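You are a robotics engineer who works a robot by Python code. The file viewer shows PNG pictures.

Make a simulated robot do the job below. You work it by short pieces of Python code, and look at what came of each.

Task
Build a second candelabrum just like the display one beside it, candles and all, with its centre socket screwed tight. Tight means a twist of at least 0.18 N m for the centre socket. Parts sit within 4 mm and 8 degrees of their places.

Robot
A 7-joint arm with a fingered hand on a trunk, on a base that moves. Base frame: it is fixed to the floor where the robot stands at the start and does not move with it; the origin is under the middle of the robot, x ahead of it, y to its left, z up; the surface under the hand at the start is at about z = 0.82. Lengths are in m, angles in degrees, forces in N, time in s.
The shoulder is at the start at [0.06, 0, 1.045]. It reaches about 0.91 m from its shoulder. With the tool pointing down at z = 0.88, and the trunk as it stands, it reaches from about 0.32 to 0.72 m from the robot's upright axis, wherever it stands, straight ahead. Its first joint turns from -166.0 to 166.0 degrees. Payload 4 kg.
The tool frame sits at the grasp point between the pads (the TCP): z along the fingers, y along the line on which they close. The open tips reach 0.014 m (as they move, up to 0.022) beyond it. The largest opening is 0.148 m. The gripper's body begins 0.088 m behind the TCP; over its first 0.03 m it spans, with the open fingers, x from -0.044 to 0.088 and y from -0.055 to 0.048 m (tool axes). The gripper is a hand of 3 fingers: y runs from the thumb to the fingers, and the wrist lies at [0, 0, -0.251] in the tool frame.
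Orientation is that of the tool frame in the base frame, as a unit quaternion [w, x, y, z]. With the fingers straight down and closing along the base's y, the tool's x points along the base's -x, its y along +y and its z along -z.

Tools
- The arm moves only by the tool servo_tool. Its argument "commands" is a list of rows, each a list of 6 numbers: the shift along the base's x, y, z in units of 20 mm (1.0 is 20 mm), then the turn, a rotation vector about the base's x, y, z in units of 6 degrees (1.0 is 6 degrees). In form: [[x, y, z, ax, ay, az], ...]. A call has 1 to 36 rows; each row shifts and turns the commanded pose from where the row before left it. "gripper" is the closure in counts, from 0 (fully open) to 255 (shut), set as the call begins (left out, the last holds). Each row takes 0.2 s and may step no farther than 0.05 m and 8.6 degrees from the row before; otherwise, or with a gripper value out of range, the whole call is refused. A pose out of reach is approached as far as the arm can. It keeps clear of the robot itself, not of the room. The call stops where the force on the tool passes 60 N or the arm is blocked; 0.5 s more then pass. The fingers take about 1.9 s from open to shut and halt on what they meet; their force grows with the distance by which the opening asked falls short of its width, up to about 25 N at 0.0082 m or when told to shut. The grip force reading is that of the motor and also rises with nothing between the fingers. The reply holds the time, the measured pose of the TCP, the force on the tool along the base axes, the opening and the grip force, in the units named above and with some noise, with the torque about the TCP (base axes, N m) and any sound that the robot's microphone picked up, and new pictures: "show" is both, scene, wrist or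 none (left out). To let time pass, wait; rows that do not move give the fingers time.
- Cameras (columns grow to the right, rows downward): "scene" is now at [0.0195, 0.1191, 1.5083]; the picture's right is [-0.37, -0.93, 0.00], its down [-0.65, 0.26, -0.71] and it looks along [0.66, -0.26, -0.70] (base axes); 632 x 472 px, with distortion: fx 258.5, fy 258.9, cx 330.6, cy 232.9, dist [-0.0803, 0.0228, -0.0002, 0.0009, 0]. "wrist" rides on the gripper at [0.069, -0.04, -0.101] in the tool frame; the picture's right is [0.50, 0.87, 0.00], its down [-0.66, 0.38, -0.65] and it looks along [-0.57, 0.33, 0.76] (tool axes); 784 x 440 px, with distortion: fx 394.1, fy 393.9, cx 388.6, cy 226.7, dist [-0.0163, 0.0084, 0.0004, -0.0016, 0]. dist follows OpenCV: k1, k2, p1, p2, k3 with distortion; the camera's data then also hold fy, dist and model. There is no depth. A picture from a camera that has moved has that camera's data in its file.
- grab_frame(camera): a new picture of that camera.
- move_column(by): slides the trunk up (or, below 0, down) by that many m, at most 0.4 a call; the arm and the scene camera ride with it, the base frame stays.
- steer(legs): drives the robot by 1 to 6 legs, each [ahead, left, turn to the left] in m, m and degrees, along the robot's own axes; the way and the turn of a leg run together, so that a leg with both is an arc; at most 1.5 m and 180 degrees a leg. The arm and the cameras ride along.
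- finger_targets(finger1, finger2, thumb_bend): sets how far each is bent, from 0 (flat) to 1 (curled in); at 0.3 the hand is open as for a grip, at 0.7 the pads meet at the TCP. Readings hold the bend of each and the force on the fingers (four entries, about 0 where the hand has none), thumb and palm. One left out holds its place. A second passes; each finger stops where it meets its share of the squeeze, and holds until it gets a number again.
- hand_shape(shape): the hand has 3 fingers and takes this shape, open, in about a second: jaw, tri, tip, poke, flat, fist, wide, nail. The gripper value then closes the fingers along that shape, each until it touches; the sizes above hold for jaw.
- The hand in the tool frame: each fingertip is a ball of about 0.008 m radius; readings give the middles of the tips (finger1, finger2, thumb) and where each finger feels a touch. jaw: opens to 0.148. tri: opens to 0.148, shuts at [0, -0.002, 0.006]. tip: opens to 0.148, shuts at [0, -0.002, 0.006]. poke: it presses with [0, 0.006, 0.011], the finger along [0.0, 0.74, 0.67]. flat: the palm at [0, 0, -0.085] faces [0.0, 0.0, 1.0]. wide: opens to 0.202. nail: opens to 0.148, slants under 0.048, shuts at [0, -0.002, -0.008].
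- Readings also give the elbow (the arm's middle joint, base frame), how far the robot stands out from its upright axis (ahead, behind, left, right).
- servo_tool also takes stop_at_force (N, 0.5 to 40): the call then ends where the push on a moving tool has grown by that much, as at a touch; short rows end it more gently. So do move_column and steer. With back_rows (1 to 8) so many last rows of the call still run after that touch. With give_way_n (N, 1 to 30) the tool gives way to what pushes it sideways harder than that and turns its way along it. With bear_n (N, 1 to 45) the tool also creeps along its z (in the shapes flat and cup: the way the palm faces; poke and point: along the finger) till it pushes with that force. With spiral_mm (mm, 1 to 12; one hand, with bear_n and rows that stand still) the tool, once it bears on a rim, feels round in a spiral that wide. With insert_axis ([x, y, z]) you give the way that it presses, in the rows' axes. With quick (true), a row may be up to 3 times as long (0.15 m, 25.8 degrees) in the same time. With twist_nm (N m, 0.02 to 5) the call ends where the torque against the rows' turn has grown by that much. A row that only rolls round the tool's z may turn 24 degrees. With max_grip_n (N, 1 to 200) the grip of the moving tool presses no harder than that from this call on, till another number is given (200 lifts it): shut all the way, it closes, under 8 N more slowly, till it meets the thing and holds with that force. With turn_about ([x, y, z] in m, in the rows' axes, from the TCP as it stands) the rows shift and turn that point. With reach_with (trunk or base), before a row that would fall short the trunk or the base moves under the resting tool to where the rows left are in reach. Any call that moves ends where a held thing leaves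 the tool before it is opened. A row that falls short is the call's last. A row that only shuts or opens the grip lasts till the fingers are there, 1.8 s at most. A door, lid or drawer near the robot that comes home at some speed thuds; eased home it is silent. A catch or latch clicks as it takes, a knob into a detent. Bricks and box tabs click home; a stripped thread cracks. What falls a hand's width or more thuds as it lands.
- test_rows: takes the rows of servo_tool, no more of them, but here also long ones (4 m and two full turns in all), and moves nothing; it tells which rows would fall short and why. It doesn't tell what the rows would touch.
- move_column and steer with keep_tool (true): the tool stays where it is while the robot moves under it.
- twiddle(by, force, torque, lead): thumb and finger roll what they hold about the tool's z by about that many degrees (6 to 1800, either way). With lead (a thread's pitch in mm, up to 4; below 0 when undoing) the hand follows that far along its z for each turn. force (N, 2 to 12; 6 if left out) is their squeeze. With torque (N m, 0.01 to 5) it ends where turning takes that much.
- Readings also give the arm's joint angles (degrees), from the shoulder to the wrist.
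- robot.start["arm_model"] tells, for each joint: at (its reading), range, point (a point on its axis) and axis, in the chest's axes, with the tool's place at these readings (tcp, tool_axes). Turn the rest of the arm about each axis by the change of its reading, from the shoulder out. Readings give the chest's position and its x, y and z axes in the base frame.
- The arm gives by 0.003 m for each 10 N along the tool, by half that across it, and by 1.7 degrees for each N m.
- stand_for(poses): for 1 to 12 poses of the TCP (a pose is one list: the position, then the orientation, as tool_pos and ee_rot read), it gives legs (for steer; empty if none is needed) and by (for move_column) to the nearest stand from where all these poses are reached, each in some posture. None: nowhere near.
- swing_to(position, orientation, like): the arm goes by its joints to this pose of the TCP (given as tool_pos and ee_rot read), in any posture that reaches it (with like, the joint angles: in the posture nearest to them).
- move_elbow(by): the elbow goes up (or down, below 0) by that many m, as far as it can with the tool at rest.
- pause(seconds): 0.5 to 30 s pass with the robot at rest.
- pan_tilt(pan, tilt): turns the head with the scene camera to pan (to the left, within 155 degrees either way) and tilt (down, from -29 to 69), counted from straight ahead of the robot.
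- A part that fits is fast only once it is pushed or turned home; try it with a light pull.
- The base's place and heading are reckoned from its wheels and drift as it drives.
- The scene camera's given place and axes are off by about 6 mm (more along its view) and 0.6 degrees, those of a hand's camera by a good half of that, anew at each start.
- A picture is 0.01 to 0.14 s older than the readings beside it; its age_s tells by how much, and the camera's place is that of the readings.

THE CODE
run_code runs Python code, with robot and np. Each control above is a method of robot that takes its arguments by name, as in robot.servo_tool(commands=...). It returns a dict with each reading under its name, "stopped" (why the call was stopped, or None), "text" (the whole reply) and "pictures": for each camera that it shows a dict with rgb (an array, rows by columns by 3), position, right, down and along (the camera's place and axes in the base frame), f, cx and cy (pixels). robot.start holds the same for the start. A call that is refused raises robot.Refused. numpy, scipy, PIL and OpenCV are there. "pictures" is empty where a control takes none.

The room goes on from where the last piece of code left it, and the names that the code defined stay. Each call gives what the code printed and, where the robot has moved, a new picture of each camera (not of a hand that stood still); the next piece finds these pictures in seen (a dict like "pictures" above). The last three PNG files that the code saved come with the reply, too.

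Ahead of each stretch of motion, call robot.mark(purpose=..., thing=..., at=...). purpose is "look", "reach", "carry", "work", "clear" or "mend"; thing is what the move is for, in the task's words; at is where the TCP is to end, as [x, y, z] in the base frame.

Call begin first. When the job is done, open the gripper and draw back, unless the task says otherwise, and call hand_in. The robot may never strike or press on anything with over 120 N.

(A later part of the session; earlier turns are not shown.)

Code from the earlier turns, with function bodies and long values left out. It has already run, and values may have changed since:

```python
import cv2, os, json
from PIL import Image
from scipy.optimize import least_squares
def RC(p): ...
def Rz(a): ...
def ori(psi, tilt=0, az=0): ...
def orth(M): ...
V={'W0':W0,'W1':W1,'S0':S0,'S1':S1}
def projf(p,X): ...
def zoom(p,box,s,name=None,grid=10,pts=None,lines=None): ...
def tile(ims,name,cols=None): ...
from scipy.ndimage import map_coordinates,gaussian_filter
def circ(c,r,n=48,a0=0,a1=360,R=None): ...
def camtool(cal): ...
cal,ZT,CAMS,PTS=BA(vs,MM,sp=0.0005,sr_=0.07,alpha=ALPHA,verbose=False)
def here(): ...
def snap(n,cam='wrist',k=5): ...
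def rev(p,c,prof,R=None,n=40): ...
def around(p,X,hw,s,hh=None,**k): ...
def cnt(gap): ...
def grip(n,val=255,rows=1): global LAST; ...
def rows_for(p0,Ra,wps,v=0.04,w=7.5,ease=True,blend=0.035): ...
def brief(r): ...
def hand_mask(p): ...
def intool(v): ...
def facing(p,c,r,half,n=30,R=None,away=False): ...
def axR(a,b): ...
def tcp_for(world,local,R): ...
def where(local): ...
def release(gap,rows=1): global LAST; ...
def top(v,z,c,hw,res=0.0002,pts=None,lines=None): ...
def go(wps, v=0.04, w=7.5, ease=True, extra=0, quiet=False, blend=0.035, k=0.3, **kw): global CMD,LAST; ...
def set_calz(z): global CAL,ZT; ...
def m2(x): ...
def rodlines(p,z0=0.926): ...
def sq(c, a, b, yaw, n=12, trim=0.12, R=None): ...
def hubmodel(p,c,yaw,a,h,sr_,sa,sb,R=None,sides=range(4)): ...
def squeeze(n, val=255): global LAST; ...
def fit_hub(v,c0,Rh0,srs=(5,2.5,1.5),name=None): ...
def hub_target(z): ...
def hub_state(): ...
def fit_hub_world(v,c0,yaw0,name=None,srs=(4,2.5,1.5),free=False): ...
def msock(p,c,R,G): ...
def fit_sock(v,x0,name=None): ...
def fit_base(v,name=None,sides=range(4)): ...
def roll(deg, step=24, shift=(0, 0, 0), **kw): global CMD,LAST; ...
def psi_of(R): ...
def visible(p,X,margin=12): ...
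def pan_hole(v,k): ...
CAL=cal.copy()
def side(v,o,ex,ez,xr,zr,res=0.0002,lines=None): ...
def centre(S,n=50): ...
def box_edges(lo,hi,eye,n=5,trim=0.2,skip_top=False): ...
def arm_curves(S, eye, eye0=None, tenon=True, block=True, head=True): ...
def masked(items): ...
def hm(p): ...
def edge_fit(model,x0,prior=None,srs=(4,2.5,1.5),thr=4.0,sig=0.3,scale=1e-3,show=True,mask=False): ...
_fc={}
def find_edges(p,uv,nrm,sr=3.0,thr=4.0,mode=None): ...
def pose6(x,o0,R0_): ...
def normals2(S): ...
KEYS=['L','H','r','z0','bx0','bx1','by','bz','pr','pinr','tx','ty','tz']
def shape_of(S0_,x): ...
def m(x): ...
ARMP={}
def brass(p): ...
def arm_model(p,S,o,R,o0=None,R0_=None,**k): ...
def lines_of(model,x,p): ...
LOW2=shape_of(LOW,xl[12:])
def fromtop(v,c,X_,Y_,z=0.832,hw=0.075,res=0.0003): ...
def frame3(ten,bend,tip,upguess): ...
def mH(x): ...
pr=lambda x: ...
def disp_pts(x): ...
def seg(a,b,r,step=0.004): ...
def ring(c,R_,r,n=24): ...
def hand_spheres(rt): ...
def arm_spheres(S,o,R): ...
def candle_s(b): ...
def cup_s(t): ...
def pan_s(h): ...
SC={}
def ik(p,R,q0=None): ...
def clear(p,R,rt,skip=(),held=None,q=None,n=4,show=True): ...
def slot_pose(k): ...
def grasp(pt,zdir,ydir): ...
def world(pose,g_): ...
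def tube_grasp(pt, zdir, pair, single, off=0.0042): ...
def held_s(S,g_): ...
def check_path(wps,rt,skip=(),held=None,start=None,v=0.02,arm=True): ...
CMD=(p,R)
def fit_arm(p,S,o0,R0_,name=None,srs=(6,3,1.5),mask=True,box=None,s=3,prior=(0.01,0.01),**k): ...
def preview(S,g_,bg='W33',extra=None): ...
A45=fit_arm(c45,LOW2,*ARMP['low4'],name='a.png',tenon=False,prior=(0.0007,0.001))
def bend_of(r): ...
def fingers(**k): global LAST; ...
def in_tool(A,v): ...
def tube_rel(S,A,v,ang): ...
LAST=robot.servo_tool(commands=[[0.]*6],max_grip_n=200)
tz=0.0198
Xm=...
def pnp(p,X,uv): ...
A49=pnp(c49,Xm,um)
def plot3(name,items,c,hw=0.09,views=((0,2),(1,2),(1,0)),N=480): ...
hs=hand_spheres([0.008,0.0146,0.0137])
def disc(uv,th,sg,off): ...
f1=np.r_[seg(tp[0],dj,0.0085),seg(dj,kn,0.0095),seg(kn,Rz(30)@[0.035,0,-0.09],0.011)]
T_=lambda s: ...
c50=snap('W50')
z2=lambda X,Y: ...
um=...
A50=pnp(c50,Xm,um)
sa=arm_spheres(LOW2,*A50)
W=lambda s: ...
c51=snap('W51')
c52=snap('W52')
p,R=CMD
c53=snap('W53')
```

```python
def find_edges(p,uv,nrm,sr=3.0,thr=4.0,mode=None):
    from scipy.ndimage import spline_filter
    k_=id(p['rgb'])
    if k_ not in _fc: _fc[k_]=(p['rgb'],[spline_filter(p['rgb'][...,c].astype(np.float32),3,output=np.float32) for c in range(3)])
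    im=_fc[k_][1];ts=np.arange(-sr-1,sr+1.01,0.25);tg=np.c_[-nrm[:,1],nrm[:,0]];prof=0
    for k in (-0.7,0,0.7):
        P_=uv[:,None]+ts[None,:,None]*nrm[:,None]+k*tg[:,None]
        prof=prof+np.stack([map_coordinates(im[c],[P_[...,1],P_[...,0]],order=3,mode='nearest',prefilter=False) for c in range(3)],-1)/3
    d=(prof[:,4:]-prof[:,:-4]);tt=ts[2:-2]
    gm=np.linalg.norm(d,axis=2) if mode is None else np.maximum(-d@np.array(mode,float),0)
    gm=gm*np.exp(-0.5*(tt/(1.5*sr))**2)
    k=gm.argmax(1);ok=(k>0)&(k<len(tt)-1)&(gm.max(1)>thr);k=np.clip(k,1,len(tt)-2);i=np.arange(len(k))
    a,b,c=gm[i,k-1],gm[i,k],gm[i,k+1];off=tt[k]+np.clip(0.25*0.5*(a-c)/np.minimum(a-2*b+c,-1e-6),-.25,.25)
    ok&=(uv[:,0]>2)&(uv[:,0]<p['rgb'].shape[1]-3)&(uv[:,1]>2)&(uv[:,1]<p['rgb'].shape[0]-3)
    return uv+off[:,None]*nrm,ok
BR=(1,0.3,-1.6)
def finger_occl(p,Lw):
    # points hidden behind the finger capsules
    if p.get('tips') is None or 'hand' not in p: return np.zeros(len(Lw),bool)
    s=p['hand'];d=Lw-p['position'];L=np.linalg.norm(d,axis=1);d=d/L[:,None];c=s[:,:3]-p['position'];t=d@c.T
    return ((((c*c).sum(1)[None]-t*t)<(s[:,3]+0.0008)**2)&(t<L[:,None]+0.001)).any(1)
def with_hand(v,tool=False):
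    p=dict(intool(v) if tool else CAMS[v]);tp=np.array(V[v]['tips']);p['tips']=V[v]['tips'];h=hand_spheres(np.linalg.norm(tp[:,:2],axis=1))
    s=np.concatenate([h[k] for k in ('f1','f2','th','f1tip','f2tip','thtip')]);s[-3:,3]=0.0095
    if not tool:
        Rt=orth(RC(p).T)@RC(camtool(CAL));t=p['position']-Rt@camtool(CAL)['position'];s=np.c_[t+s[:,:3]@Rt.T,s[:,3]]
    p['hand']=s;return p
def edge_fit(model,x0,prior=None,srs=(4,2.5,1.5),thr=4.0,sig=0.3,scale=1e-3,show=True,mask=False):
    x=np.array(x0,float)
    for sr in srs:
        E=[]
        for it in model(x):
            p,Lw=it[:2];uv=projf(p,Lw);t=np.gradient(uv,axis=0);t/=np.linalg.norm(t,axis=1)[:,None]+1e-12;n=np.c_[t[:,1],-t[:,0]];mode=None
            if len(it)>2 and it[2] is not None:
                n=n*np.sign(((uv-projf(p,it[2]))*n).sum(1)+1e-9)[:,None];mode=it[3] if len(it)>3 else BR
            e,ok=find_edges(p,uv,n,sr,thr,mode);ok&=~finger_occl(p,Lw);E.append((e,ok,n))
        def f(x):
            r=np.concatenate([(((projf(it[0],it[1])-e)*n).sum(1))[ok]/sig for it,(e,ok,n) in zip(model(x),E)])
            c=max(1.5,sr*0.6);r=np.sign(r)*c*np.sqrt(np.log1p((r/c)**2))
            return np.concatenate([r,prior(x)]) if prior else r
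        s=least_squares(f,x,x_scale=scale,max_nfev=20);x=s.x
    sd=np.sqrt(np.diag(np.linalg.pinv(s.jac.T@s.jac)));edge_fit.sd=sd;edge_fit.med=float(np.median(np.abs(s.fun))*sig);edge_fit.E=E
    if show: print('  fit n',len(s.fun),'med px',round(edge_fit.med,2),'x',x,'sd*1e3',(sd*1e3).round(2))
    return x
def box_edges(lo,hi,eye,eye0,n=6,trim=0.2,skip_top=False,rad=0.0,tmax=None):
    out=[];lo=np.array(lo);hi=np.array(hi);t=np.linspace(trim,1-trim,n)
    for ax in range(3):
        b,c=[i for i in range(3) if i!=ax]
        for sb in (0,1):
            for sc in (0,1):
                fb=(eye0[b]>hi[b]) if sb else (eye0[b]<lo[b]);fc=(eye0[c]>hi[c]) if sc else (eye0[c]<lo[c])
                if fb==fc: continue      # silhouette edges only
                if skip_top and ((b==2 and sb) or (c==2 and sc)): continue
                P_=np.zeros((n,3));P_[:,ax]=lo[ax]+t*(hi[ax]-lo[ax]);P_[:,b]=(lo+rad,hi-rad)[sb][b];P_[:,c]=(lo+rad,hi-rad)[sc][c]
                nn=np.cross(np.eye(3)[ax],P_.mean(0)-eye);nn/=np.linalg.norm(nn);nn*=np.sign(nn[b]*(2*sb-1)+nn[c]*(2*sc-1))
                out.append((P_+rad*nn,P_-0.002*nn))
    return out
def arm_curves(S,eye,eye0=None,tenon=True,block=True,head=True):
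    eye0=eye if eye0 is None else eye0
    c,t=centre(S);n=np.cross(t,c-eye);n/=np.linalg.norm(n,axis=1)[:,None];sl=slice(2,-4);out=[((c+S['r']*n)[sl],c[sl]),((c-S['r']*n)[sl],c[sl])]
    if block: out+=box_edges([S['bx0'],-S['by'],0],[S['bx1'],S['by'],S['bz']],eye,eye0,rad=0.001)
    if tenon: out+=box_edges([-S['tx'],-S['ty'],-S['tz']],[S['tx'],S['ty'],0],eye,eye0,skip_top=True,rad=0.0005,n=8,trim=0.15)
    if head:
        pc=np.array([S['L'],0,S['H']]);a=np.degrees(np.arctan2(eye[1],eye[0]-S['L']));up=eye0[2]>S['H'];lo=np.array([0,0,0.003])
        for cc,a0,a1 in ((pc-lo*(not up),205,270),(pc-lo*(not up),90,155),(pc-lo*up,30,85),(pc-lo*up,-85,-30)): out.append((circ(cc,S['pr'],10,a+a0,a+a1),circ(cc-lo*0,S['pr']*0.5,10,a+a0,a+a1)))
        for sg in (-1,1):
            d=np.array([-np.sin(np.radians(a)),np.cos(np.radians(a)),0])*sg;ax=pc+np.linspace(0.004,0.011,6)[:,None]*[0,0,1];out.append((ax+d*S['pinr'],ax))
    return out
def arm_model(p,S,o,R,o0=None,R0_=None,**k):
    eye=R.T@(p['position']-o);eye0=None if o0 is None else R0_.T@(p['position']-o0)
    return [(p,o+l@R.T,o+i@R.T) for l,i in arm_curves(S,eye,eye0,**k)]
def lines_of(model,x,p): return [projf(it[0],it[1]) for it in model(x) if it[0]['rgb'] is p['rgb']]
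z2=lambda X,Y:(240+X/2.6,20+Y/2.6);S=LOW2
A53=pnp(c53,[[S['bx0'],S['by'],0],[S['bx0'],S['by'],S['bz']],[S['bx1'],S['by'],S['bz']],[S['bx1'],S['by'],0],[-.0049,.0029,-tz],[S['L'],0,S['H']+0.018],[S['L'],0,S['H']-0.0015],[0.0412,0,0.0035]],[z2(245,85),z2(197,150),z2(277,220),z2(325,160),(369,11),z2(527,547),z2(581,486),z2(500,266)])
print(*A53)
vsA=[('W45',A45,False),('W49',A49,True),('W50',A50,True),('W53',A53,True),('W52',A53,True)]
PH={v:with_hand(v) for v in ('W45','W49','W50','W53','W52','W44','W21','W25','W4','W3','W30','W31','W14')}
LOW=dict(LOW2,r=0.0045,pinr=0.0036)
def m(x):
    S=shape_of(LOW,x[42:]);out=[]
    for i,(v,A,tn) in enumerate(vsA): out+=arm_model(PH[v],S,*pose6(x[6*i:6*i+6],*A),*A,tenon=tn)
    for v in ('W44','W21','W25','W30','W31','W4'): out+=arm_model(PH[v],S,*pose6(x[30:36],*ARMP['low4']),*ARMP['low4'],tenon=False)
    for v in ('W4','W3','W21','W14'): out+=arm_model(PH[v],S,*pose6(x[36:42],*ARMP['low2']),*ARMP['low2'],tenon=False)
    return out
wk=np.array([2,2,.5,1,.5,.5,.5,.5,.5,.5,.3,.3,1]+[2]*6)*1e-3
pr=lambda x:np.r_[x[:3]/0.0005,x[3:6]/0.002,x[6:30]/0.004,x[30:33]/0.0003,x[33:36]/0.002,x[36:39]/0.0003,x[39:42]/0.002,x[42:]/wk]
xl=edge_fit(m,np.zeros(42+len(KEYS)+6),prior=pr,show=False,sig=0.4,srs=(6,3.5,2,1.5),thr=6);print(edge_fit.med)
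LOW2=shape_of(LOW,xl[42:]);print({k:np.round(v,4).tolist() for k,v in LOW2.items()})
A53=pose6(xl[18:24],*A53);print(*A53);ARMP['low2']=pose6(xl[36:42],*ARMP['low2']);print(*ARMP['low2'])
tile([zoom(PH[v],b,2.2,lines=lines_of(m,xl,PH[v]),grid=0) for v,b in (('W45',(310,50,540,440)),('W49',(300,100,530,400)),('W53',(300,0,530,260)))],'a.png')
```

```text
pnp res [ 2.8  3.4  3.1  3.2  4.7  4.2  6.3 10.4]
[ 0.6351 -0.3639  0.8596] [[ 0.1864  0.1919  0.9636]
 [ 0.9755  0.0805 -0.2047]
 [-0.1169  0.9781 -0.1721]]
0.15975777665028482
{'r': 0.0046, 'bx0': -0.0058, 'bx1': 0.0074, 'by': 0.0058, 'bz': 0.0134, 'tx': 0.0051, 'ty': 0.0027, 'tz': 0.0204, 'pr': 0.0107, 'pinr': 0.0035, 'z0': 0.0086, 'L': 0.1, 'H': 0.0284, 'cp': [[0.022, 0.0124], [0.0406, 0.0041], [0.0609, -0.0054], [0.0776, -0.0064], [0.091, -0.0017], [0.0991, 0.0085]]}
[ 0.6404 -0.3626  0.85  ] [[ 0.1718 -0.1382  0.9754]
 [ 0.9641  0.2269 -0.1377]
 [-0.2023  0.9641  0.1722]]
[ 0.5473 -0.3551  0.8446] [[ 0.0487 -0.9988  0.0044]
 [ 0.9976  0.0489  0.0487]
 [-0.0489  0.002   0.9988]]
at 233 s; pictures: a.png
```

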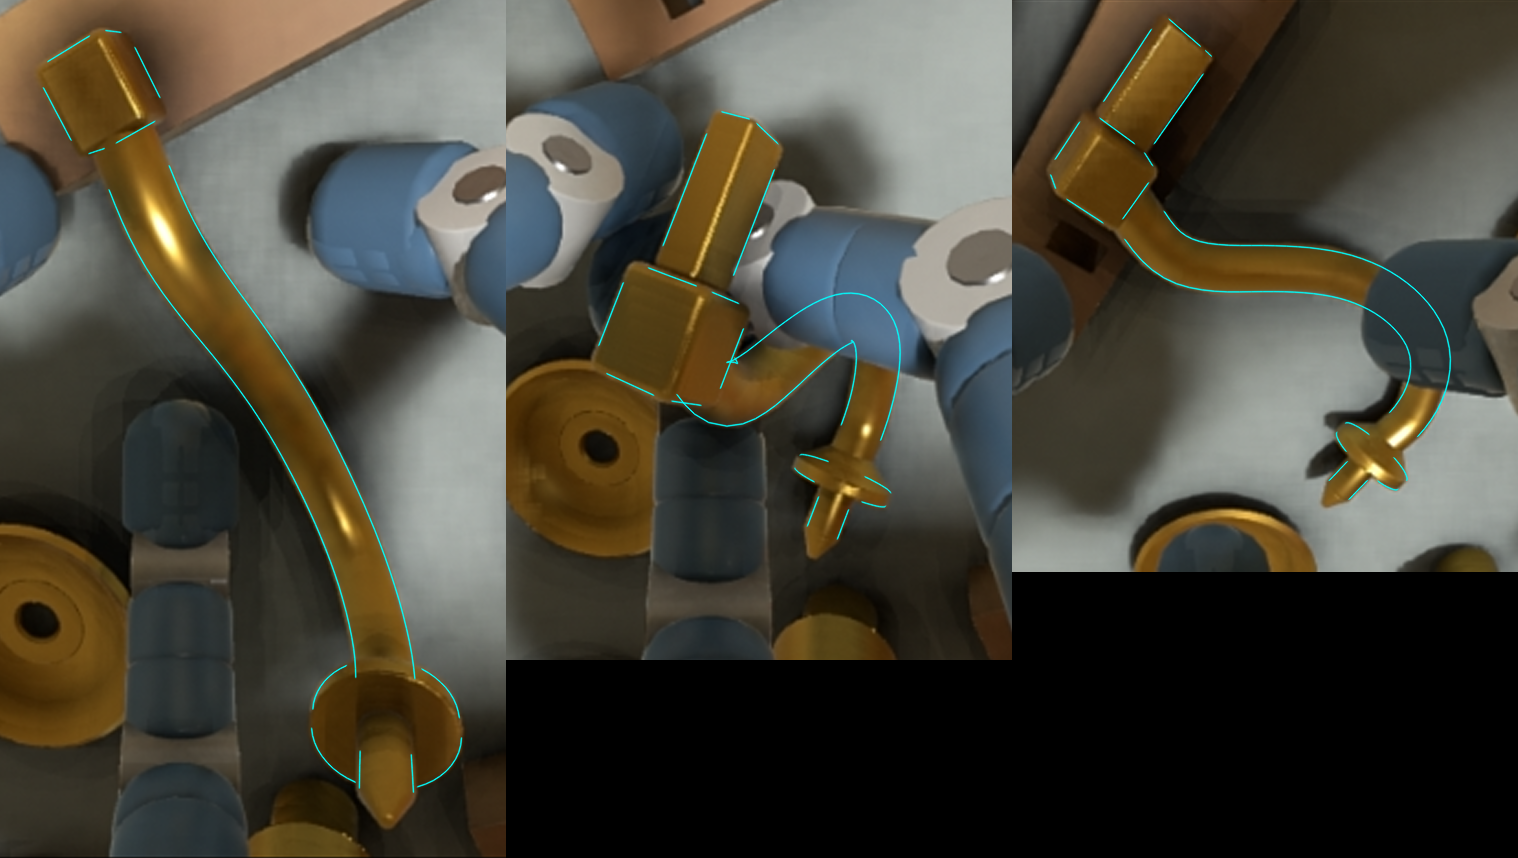

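```python
ARMP['low4']=A53;SC['low4']=arm_spheres(LOW2,*A53);SC['low2']=arm_spheres(LOW2,*ARMP['low2'])
def solve_grasp(S,s0,side,zdir,single,rp=0.0145,d=0.0108):
    # single finger at the tube point s0 (0..1), on the given side (+1: left of the tube's run in the x-z plane)
    c,t=centre(S,400);i=int(s0*399);z=np.array(zdir,float);z/=np.linalg.norm(z)
    n=side*np.array([-t[i,2],0,t[i,0]]);n-=z*(n@z);n/=np.linalg.norm(n);e2=np.cross(z,n)
    c2=np.c_[(c-c[i])@n,(c-c[i])@e2];near=np.linalg.norm(c-c[i],axis=1)<0.035
    def balls(x):
        a_=x[1];u=np.array([np.cos(a_),np.sin(a_)]);T=np.array([x[0],0]);rot=lambda g_:np.array([np.cos(a_+g_),np.sin(a_+g_)])
        return [T+x[2]*u,T+rp*rot(2.0944),T+rp*rot(-2.0944)]
    dist=lambda b:np.linalg.norm(c2[near]-b,axis=1)
    s=least_squares(lambda x:[(dist(b).min()-d)*1e3 for b in balls(x)],[-0.003,0,0.014],x_scale=[1e-3,.1,1e-3],diff_step=None);x=s.x
    hs_=np.array([((c[near][dist(b).argmin()]-c[i])@z) for b in balls(x)]);h0=(hs_[0]*2+hs_[1]+hs_[2])/4
    u=n*np.cos(x[1])+e2*np.sin(x[1]);gp,gR=grasp(c[i]+n*x[0]+z*h0,z,-u)
    print('   single r %.1f'%(x[2]*1e3),'height offsets',((hs_-h0)*1e3).round(1),'at',(gp+0.006*z).round(4))
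    return gp,gR@Rz({'th':0,'f2':120,'f1':240}[single])
c_,t_=centre(LOW2,400);ims=[]
for s0,lam in ((0.33,8),(0.36,8)):
    i=int(s0*399);nn=np.array([t_[i,2],0,-t_[i,0]]);zd=np.array([0,-1,0])*np.cos(np.radians(lam))+nn*np.sin(np.radians(lam))
    G=solve_grasp(LOW2,s0,-1,zd,'f2');pg,Rg=world(A53,G);q,e=ik(pg,Rg,[30,55,0,70,-20,50,70]);print('pick',psi_of(Rg),Rg[:,2],round(e,1));clear(pg,Rg,0.025,q=q,n=6)
    pp,Rp=world(slot_pose(1),G);q,e=ik(pp,Rp,[-25,20,0,110,-50,-60,60]);print('place',pp,Rp[:,2],round(e,1));clear(pp,Rp,0.022,q=q,n=6)
    ims.append(preview(LOW2,G,'W48'))
tile(ims,'a.png')
```

```text
single r 15.1 height offsets [ 0.1 -0.1  0. ] at [ 0.0468 -0.0005  0.0053]
pick 168.8 [ 0.0076 -0.2759 -0.9612] 0.0
   reach 0.565 q [ 26  59  -1  76 -21  40  91] th/low4 -1.2 thtip/low4 -0.8 thtip/floor 0.9 f1tip/low4 2.9 th/floor 5.2 f1/low4 5.4
place [0.7259 0.1339 0.9826] [ 0.9758 -0.1828 -0.1201] 0.0
   reach 0.401 q [-27  52   2 118  40 -76  84] f2/hub 11.4 f2tip/hub 19.6 f2/stem 21.9 f1tip/hub 28.4 f1/hub 28.9 f2tip/stem 29.2
   single r 15.5 height offsets [ 0.1 -0.2 -0. ] at [ 0.0499 -0.0006  0.0039]
pick 166.8 [ 0.0058 -0.271  -0.9626] 0.0
   reach 0.563 q [ 25  58  -1  77 -21  40  94] th/low4 -1.9 thtip/low4 -1.3 thtip/floor 0.2 f1tip/low4 2.1 f1/low4 4.3 th/floor 4.5
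place [0.7263 0.137  0.9813] [ 0.9763 -0.178  -0.1228] 0.0
   reach 0.403 q [-27  52   2 118  40 -76  86] f2/hub 16.2 f2tip/hub 23.2 f2/stem 25.5 f1/hub 29.1 f1tip/hub 29.2 f2tip/stem 32.2
at 233 s; pictures: a.png
```

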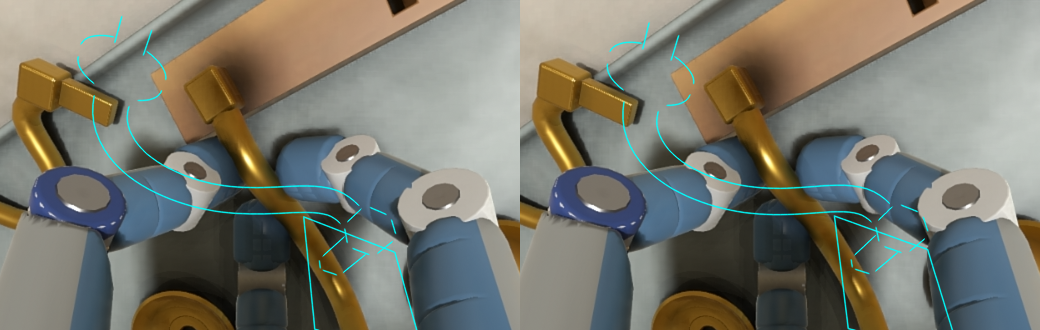

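```python
s0=0.31;i=int(s0*399);nn=np.array([t_[i,2],0,-t_[i,0]]);zd=np.array([0,-1,0])+nn*np.tan(np.radians(6))+t_[i]*np.tan(np.radians(3))
G=solve_grasp(LOW2,s0,-1,zd,'f2');pg,Rg=world(A53,G);F2=Rz(150)[:,0]
pa=pg-0.003*Rg@F2;q,e=ik(pa,Rg,[30,55,0,70,-20,50,70]);print(psi_of(Rg));clear(pa,Rg,0.025,q=q,n=7)
wp=[(np.array([0.653,-0.325,0.915]),ori(-90)),(pa-0.04*Rg[:,2],Rg)]
check_path(wp,0.025)
robot.mark(purpose="reach",thing="low arm",at=[float(x) for x in pg])
go(wp,gripper=cnt(0.034),w=8.3)
c54=snap('W54')
def fit_arm(p,S,o0,R0_,name=None,srs=(6,3.5,2,1.5),prior=(0.005,0.005),more=(),**k):
    m_=lambda x:[it for q_ in (p,*more) for it in arm_model(q_,S,*pose6(x,o0,R0_),o0,R0_,**k)]
    x=edge_fit(m_,np.zeros(6),prior=lambda x:np.r_[x[:3]/prior[0],x[3:]/prior[1]],srs=srs,show=False,sig=0.4,thr=6)
    print('  arm fit: shift mm',(x[:3]*1e3).round(2),'turn',np.degrees(x[3:]*20).round(2),'med px %.2f'%edge_fit.med,'sd',(edge_fit.sd[:3]*1e3).round(2),np.degrees(edge_fit.sd[3:]*20).round(2))
    if name:
        ls=lines_of(m_,x,p);al=np.clip(np.concatenate(ls),[0,0],[784,440]);b=(*(al.min(0)-15),*(al.max(0)+15));zoom(p,b,min(4,800/max(b[2]-b[0],b[3]-b[1])),name,lines=ls)
    return pose6(x,o0,R0_)
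A54=fit_arm(with_hand('W54'),LOW2,*A53,name='a.png',prior=(0.001,0.002))
```

```text
single r 14.9 height offsets [ 0.   0.6 -0.7] at [ 0.0447 -0.0004  0.0063]
169.8
   reach 0.571 q [ 27  59   0  74 -16  41  85] thtip/low4 2.3 th/low4 2.5 thtip/floor 2.9 f2tip/low4 4.3 f1/rack 5.7 f1tip/rack 5.8 f1tip/low4 6.4
   path rows 48 max reach 0.608 thtip/low4 30.2@47 f2tip/low4 30.2@47 f1tip/low4 30.3@47 th/redB 30.9@46 th/low4 32.4@47 f2/low4 35.3@38 q6 max 60 q7 -118..84
t 238.2 stop None F [-1.2, -0.3, 0.1] T [-0.01, -0.02, -0.03] gap 0.033 grip 0.0 ff [0.0, 0.0, 0.1, 0.0] q [10, 57, -28, 76, 18, 44, 63] ch 1.145
   at [ 0.6565 -0.3104  0.8867] err mm [ 0.4 -0.9  0.3] deg [-0.04  0.19  0.02]
  arm fit: shift mm [ 0.71 -1.51  1.9 ] turn [-0.15  0.21 -0.33] med px 0.18 sd [0.06 0.04 0.09] [0.16 0.17 0.05]
at 238 s; pictures: scene, wrist, a.png
```

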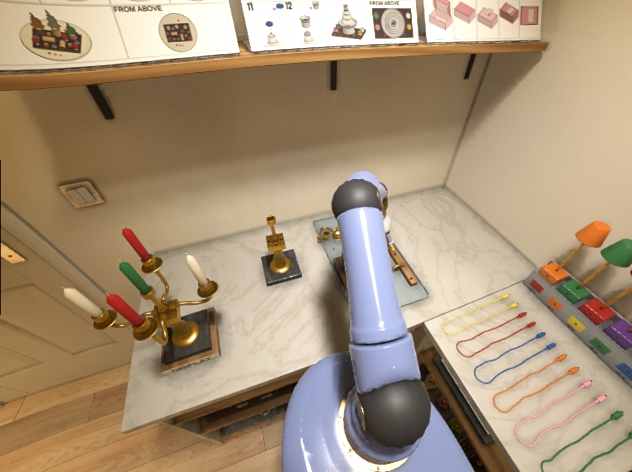

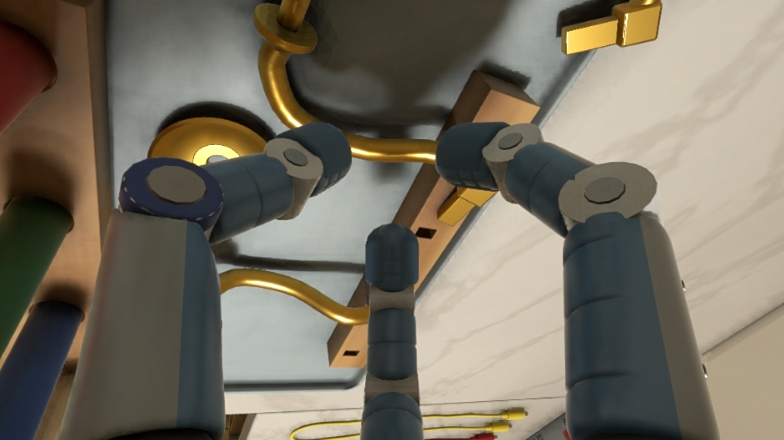

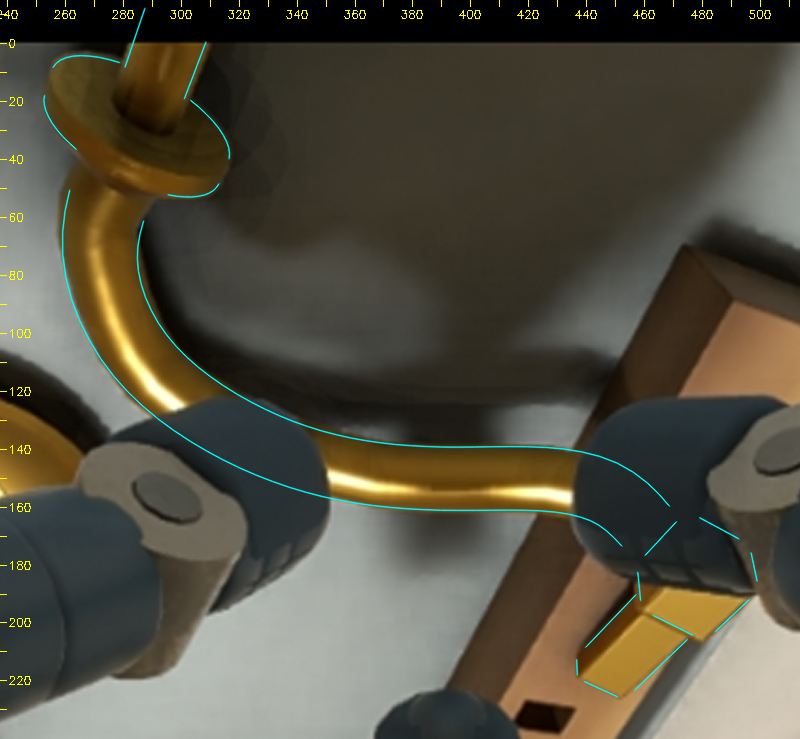

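```python
import inspect
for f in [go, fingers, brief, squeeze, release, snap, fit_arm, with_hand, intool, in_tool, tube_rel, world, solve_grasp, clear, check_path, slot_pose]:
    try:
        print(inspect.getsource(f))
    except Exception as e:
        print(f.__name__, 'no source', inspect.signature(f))
print(CMD, G, A53, A54, pa, pg, Rg)
```

```text
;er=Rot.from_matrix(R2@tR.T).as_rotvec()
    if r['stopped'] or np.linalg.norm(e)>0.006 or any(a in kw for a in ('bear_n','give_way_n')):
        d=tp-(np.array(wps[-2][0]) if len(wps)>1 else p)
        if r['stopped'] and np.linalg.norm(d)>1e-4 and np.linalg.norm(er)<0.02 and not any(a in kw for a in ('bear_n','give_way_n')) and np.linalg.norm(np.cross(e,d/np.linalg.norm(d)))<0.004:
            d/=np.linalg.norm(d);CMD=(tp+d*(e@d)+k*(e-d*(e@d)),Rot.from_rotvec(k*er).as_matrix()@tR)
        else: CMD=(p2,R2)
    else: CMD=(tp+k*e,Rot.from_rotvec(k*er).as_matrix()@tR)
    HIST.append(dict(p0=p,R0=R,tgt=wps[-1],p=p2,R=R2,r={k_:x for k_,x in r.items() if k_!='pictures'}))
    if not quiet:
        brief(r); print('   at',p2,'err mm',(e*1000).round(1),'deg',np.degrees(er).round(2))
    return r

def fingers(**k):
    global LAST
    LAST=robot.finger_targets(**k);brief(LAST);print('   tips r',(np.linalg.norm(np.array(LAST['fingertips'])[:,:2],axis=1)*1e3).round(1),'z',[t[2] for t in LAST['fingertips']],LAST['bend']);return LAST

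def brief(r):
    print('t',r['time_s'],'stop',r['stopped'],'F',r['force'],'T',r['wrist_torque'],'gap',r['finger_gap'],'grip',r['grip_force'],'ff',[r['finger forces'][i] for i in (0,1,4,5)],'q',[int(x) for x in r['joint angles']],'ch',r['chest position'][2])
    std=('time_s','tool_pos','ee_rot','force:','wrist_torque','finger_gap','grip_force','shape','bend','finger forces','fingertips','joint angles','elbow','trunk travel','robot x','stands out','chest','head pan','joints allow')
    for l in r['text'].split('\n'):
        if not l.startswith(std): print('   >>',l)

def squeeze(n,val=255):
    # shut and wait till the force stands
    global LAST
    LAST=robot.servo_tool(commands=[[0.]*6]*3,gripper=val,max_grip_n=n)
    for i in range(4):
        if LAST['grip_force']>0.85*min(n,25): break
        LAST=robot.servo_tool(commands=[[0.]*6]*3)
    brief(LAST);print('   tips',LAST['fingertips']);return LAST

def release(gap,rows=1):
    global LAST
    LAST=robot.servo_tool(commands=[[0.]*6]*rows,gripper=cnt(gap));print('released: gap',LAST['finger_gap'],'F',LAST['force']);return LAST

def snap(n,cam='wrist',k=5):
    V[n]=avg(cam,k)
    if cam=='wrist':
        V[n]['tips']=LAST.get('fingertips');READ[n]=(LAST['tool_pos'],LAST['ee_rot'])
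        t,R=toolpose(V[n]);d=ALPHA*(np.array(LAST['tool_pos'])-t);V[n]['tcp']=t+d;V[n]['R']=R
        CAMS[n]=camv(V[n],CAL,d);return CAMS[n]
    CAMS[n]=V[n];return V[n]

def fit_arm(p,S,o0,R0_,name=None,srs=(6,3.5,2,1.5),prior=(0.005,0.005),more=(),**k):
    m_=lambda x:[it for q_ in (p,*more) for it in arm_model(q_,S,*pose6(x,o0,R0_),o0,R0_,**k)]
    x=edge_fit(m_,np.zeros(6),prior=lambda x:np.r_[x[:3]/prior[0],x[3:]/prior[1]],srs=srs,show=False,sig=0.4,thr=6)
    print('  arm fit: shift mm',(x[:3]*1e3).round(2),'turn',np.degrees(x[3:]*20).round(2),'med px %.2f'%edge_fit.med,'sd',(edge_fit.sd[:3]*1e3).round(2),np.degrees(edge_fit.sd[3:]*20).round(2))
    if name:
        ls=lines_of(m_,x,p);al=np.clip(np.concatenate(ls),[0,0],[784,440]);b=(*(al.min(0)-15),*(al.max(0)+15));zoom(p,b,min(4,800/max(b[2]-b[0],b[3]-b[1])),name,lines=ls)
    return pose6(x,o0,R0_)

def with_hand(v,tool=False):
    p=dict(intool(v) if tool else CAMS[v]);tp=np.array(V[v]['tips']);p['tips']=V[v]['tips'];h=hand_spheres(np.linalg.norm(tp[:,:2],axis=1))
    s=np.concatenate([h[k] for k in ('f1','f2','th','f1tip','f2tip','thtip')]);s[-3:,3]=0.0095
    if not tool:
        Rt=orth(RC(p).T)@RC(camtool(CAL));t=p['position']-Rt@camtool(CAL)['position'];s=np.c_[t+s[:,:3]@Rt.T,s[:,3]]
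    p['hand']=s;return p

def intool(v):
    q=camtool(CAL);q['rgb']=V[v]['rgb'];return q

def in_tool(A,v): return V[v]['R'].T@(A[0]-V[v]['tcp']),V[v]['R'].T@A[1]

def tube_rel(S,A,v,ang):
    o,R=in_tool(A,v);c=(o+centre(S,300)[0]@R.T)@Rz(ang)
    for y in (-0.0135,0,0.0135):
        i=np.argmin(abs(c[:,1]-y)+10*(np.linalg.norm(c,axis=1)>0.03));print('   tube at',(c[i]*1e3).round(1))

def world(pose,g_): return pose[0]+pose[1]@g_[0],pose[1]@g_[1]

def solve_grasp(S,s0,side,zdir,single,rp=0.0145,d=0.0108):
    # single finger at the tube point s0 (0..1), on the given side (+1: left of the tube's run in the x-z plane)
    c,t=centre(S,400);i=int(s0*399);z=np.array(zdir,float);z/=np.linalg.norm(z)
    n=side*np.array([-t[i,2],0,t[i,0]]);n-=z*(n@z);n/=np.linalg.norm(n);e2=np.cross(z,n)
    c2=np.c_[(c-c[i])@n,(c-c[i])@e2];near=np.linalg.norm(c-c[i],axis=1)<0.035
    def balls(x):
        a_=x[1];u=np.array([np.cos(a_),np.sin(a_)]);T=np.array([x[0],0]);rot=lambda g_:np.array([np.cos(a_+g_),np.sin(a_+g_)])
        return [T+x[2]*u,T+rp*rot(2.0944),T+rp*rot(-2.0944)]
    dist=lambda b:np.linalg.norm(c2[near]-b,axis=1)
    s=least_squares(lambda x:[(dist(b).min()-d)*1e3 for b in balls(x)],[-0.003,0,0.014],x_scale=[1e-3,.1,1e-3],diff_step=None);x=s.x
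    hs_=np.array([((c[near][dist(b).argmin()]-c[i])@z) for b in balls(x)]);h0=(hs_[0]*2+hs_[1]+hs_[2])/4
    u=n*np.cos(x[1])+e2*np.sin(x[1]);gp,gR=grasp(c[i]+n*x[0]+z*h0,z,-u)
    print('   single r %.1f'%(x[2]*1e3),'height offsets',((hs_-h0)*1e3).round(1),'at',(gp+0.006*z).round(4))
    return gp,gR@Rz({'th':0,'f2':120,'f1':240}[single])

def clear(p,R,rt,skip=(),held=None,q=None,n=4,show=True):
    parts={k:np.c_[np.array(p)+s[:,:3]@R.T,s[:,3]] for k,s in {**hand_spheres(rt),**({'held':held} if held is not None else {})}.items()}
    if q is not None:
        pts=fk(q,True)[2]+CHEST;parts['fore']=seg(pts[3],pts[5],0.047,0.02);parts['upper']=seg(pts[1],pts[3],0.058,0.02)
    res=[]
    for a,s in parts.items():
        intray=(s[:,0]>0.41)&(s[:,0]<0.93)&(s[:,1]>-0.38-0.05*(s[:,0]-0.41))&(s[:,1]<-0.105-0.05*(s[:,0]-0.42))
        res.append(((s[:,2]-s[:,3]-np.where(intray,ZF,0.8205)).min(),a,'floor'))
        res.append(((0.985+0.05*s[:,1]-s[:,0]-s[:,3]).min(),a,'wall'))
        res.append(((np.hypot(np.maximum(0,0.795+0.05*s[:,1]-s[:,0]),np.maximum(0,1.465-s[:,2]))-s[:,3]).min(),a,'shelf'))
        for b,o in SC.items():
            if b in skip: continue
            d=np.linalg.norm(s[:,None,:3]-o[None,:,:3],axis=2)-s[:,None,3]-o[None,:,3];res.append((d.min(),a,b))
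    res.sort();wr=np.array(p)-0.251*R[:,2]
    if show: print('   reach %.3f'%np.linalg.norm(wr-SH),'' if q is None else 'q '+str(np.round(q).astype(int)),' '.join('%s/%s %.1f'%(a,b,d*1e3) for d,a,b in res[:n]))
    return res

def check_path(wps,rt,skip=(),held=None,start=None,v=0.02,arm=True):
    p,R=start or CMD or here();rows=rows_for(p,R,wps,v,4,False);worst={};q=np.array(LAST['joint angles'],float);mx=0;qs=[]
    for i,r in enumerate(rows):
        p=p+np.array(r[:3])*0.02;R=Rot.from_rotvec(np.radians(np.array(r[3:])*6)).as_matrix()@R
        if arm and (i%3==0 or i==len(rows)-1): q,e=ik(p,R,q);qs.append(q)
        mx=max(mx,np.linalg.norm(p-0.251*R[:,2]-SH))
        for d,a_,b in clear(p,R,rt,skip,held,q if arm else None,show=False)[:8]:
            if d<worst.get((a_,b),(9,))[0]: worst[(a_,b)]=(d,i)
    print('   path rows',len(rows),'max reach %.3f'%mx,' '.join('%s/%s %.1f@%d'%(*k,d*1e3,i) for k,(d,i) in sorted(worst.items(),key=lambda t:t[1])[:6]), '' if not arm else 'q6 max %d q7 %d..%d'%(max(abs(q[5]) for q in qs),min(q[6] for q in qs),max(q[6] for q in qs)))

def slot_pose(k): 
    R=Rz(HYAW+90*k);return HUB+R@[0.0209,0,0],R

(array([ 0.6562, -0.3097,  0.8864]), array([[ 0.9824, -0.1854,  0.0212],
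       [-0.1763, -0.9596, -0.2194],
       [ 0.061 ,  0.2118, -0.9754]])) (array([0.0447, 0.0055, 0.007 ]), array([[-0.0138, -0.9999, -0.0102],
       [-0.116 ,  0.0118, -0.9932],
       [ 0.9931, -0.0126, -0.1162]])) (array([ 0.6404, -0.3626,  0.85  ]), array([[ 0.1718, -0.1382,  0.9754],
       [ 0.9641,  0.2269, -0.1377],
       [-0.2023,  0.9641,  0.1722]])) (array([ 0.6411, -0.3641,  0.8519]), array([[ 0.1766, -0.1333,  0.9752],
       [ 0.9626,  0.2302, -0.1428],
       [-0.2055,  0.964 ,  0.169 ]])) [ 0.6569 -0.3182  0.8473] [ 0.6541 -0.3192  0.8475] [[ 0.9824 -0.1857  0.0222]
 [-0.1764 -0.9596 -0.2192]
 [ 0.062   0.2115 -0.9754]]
at 238 s; pictures: none, as the robot has not moved
```

```python
A55=fit_arm(with_hand('W54'),LOW2,*A53,name='f55',more=(with_hand('W53'),))
print(A55)
from PIL import Image
Image.fromarray(np.clip(V['W54']['rgb'],0,255).astype(np.uint8)).save('w54.png')
import os;print(os.getcwd())
```

```text
arm fit: shift mm [-0.8  -0.48  2.44] turn [-2.39 -1.19 -0.67] med px 0.36 sd [0.03 0.03 0.06] [0.09 0.16 0.04]
Traceback (most recent call last):
  File "code94", line 2, in <module>
    A55=fit_arm(with_hand('W54'),LOW2,*A53,name='f55',more=(with_hand('W53'),))
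  File "code91", line 15, in fit_arm
    ls=lines_of(m_,x,p);al=np.clip(np.concatenate(ls),[0,0],[784,440]);b=(*(al.min(0)-15),*(al.max(0)+15));zoom(p,b,min(4,800/max(b[2]-b[0],b[3]-b[1])),name,lines=ls)
                                                                                                           ~~~~^^^^^^^^^^^^^^^^^^^^^^^^^^^^^^^^^^^^^^^^^^^^^^^^^^^^^^^
  File "code12", line 20, in zoom
    if name: Image.fromarray(im).save(name)
             ~~~~~~~~~~~~~~~~~~~~~~~~^^^^^^
ValueError: unknown file extension:
at 238 s; pictures: none, as the robot has not moved
```

```python
A55=fit_arm(with_hand('W54'),LOW2,*A53,name='f55.png',more=(with_hand('W53'),))
print(A55)
Image.fromarray(V['W54']['rgb']).save('w54.png')
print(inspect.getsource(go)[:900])
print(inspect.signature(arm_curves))
```

```text
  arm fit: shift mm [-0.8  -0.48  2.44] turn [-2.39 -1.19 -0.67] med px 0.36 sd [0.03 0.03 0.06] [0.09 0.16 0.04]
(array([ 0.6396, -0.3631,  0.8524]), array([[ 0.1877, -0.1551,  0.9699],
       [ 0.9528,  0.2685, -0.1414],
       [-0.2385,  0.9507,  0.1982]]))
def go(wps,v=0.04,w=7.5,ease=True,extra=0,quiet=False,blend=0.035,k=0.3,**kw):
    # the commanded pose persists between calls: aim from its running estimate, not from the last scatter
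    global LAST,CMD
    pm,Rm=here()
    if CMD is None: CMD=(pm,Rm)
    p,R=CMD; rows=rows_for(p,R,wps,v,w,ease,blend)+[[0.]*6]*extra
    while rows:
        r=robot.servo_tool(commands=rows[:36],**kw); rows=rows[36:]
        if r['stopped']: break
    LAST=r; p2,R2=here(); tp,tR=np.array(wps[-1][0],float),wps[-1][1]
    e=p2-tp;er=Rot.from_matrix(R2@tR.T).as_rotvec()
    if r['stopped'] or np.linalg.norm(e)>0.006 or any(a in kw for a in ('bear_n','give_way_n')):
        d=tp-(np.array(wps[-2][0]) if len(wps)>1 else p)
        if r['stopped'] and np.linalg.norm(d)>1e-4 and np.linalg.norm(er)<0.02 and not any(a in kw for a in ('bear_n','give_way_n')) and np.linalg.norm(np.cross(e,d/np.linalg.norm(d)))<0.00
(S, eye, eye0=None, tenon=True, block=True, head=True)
at 238 s; pictures: f55.png, w54.png
```

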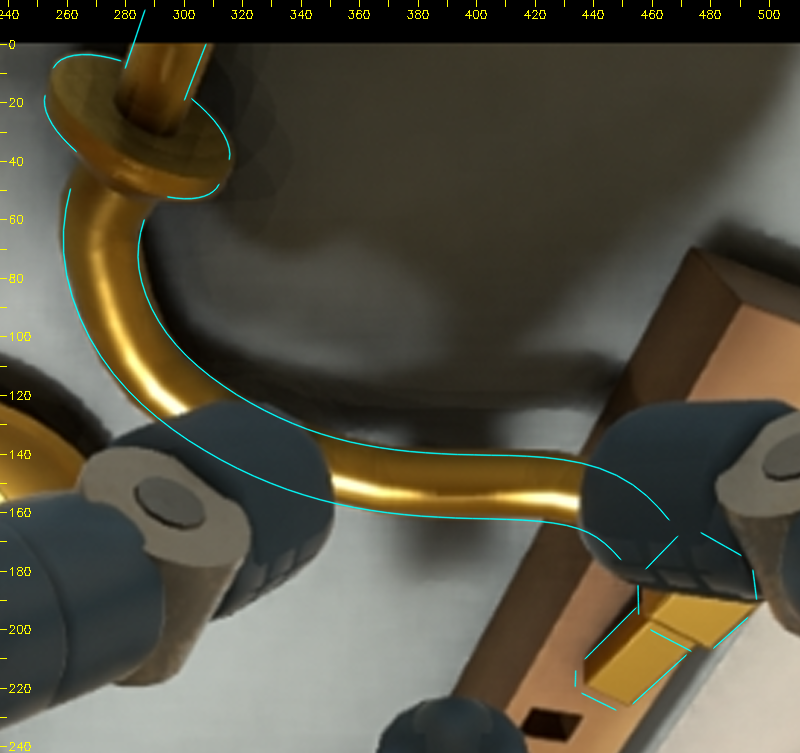

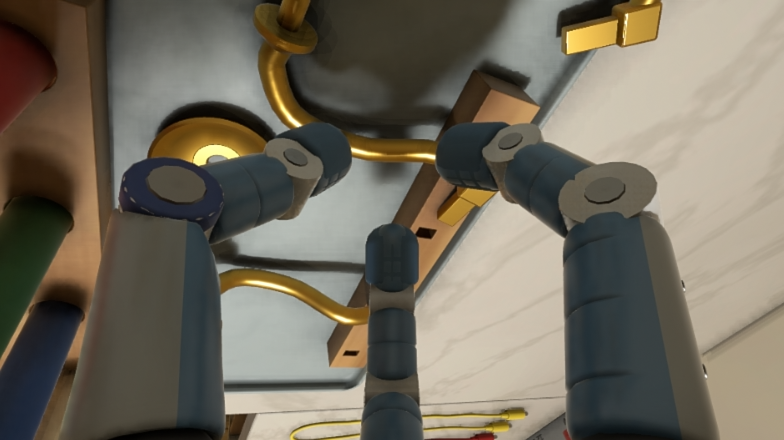

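```python
for A in (A53,A54,A55):
    o,R=Rg.T@(A[0]-pa),Rg.T@A[1]
    c=(o+centre(LOW2,300)[0]@R.T)@Rz(150)
    print([ (c[np.argmin(abs(c[:,1]-y)+10*(np.linalg.norm(c,axis=1)>0.03))]*1e3).round(1) for y in (-0.021,-0.0135,0,0.0135,0.021)])
    SC['low4']=arm_spheres(LOW2,*A)
    clear(pa,Rg,0.033/2+0.008,n=6)
print(LAST['fingertips'])
```

```text
[array([  7.9, -20.9,   5.1]), array([  6.6, -13.4,   5.3]), array([7.1, 0.2, 6. ]), array([ 6.5, 13.5,  6.6]), array([ 4.9, 21.1,  6.8])]
   reach 0.571  thtip/low4 2.3 th/low4 2.6 thtip/floor 3.0 f2tip/low4 3.8 f1/rack 5.9 f1tip/low4 6.1
[array([  7.1, -20.9,   3.8]), array([  6.3, -13.5,   4. ]), array([6.9, 0. , 4.8]), array([ 5.8, 13.7,  5.3]), array([ 3.8, 21.1,  5.5])]
   reach 0.571  th/low4 0.6 thtip/low4 1.0 thtip/floor 3.0 f2tip/low4 4.1 f1tip/low4 5.6 f1/rack 5.9
[array([  8.4, -20.9,   3.5]), array([  7.2, -13.6,   4. ]), array([ 7.6, -0.1,  5.4]), array([ 6.6, 13.6,  6.6]), array([ 4.7, 21. ,  7.1])]
   reach 0.571  thtip/low4 1.9 th/low4 2.3 thtip/floor 3.0 f2tip/low4 3.4 f1/rack 5.9 f1tip/rack 6.1
[[0.0213, 0.0121, 0.0061], [-0.0222, 0.0119, 0.006], [0.0001, -0.0249, 0.0063]]
at 238 s; pictures: none, as the robot has not moved
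```

```python
robot.mark(purpose='reach',thing='low arm',at=[float(x) for x in pa])
r=go([(pa,Rg)],v=0.02,stop_at_force=3)
snap('W55')
A56=fit_arm(with_hand('W55'),LOW2,*A55,name='f56.png')
tube_rel(LOW2,A56,'W55',150)
Image.fromarray(V['W55']['rgb']).save('w55.png')
```

```text
t 240.4 stop None F [-0.4, 0.3, -0.1] T [0.0, -0.01, 0.0] gap 0.033 grip 0.1 ff [0.0, 0.0, 0.0, 0.0] q [12, 62, -26, 74, 19, 41, 62] ch 1.145
   at [ 0.6555 -0.3182  0.8471] err mm [-1.4  0.  -0.2] deg [-0.16  0.22  0.25]
  arm fit: shift mm [ 0.2   0.07 -0.19] turn [1.03 0.3  0.55] med px 0.22 sd [0.03 0.02 0.04] [0.09 0.11 0.04]
   tube at [  6.  -13.5   3.6]
   tube at [6.4 0.1 4.7]
   tube at [ 5.5 13.4  5.5]
at 240 s; pictures: scene, wrist, f56.png, w55.png
```

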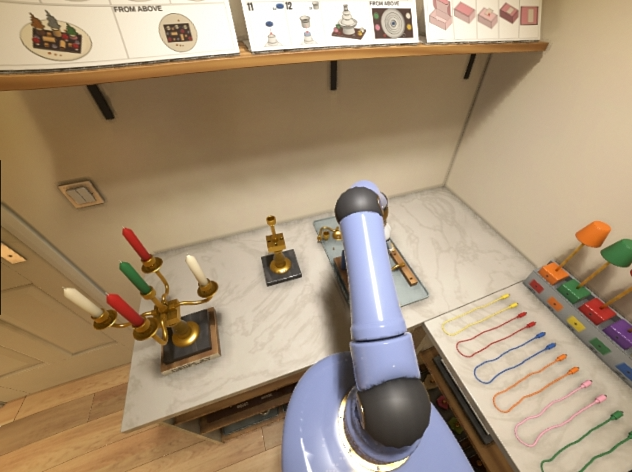

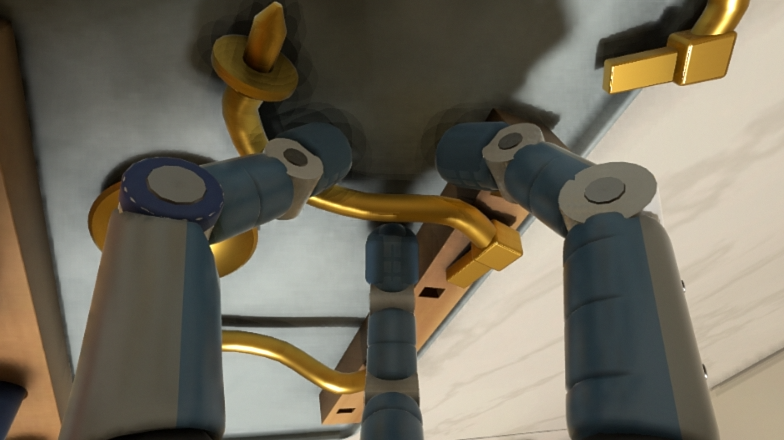

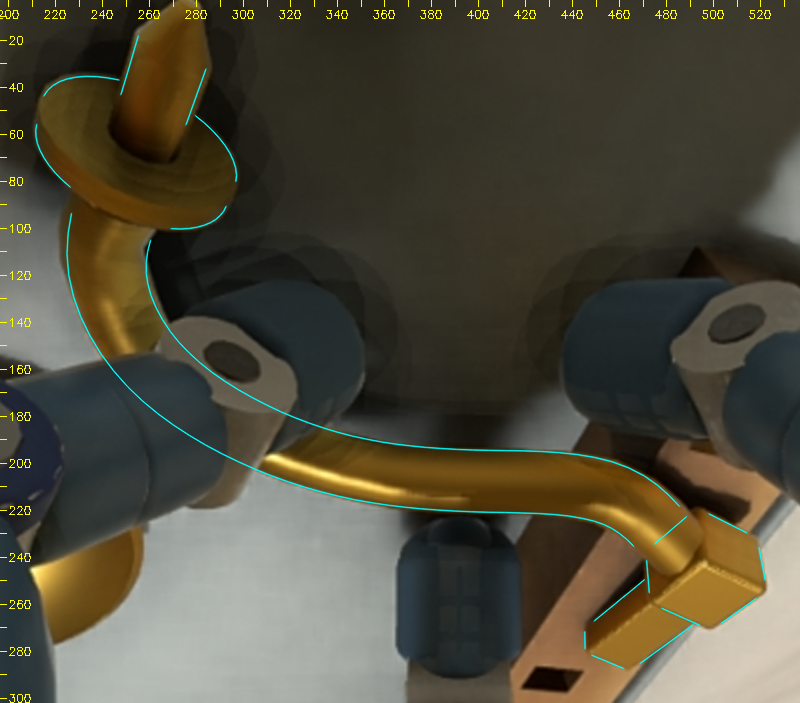

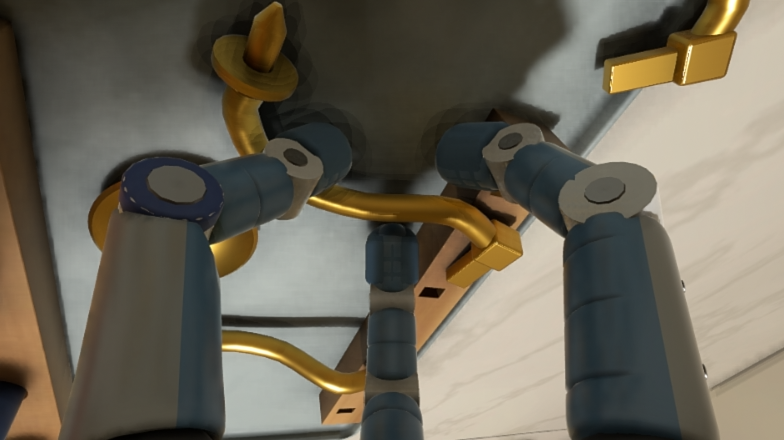

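```python
r=fingers(finger1=0.668,thumb_bend=0.668,finger2=0.70)
print(r['text'])
snap('W56')
A57=fit_arm(with_hand('W56'),LOW2,A56[0]-0.003*Rg@Rz(150)[:,0],A56[1],name='f57.png')
tube_rel(LOW2,A57,'W56',150)
```

```text
t 241.7 stop None F [-0.7, -0.1, 0.3] T [-0.03, -0.02, -0.02] gap 0.0121 grip 5.0 ff [1.9, 4.5, 2.9, 0.0] q [12, 62, -26, 74, 19, 41, 62] ch 1.145
   >> mean force: [0.11, 0.07, 0.01]
   >> touch: [[0.0086, 0.0106, 0.0048], [-0.0057, 0.0031, 0.0066], [-0.0055, -0.0127, 0.0066]]
   tips r [16.5 12.5 16.2] z [0.0063, 0.009, 0.0058] [0.65, 0.66, 0.66]
time_s: 241.7
tool_pos: [0.6556, -0.3167, 0.8471]
ee_rot: [0.111, 0.99, -0.09, 0.02]
force: [-0.7, -0.1, 0.3]
mean force: [0.11, 0.07, 0.01]
wrist_torque: [-0.03, -0.02, -0.02]
finger_gap: 0.0121
grip_force: 5.0
shape: fingers
bend: [0.65, 0.66, 0.66]
finger forces: [1.9, 4.5, 0.1, 0.0, 2.9, 0.0]
fingertips: [[0.0147, 0.0075, 0.0063], [-0.0101, 0.0073, 0.009], [-0.0002, -0.0162, 0.0058]]
touch: [[0.0086, 0.0106, 0.0048], [-0.0057, 0.0031, 0.0066], [-0.0055, -0.0127, 0.0066]]
joint angles: [12.1, 62.5, -26.8, 74.2, 19.0, 41.1, 62.6]
elbow: [0.4487, -0.0803, 1.2727]
trunk travel left (down, up): [-0.581, 0.009]
robot x, y, heading: [0.0827, 0.0024, -0.3]
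stands out: [0.667, 0.323, 0.312, 0.354]
chest position: [0.0874, -0.0005, 1.145]
chest axes: [[1.0, 0.0007, -0.0001], [-0.0007, 1.0, 0.0], [0.0001, 0.0, 1.0]]
head pan, tilt: [-21.8, 44.7]
  arm fit: shift mm [ 3.53 -1.76 -0.96] turn [4.56 7.17 0.77] med px 0.21 sd [0.15 0.1  0.13] [0.23 0.5  0.18]
   tube at [  1.3 -13.3   4. ]
   tube at [2.2 0.2 3.5]
   tube at [ 1.4 13.4  2.9]
at 242 s; pictures: scene, wrist, f57.png
```

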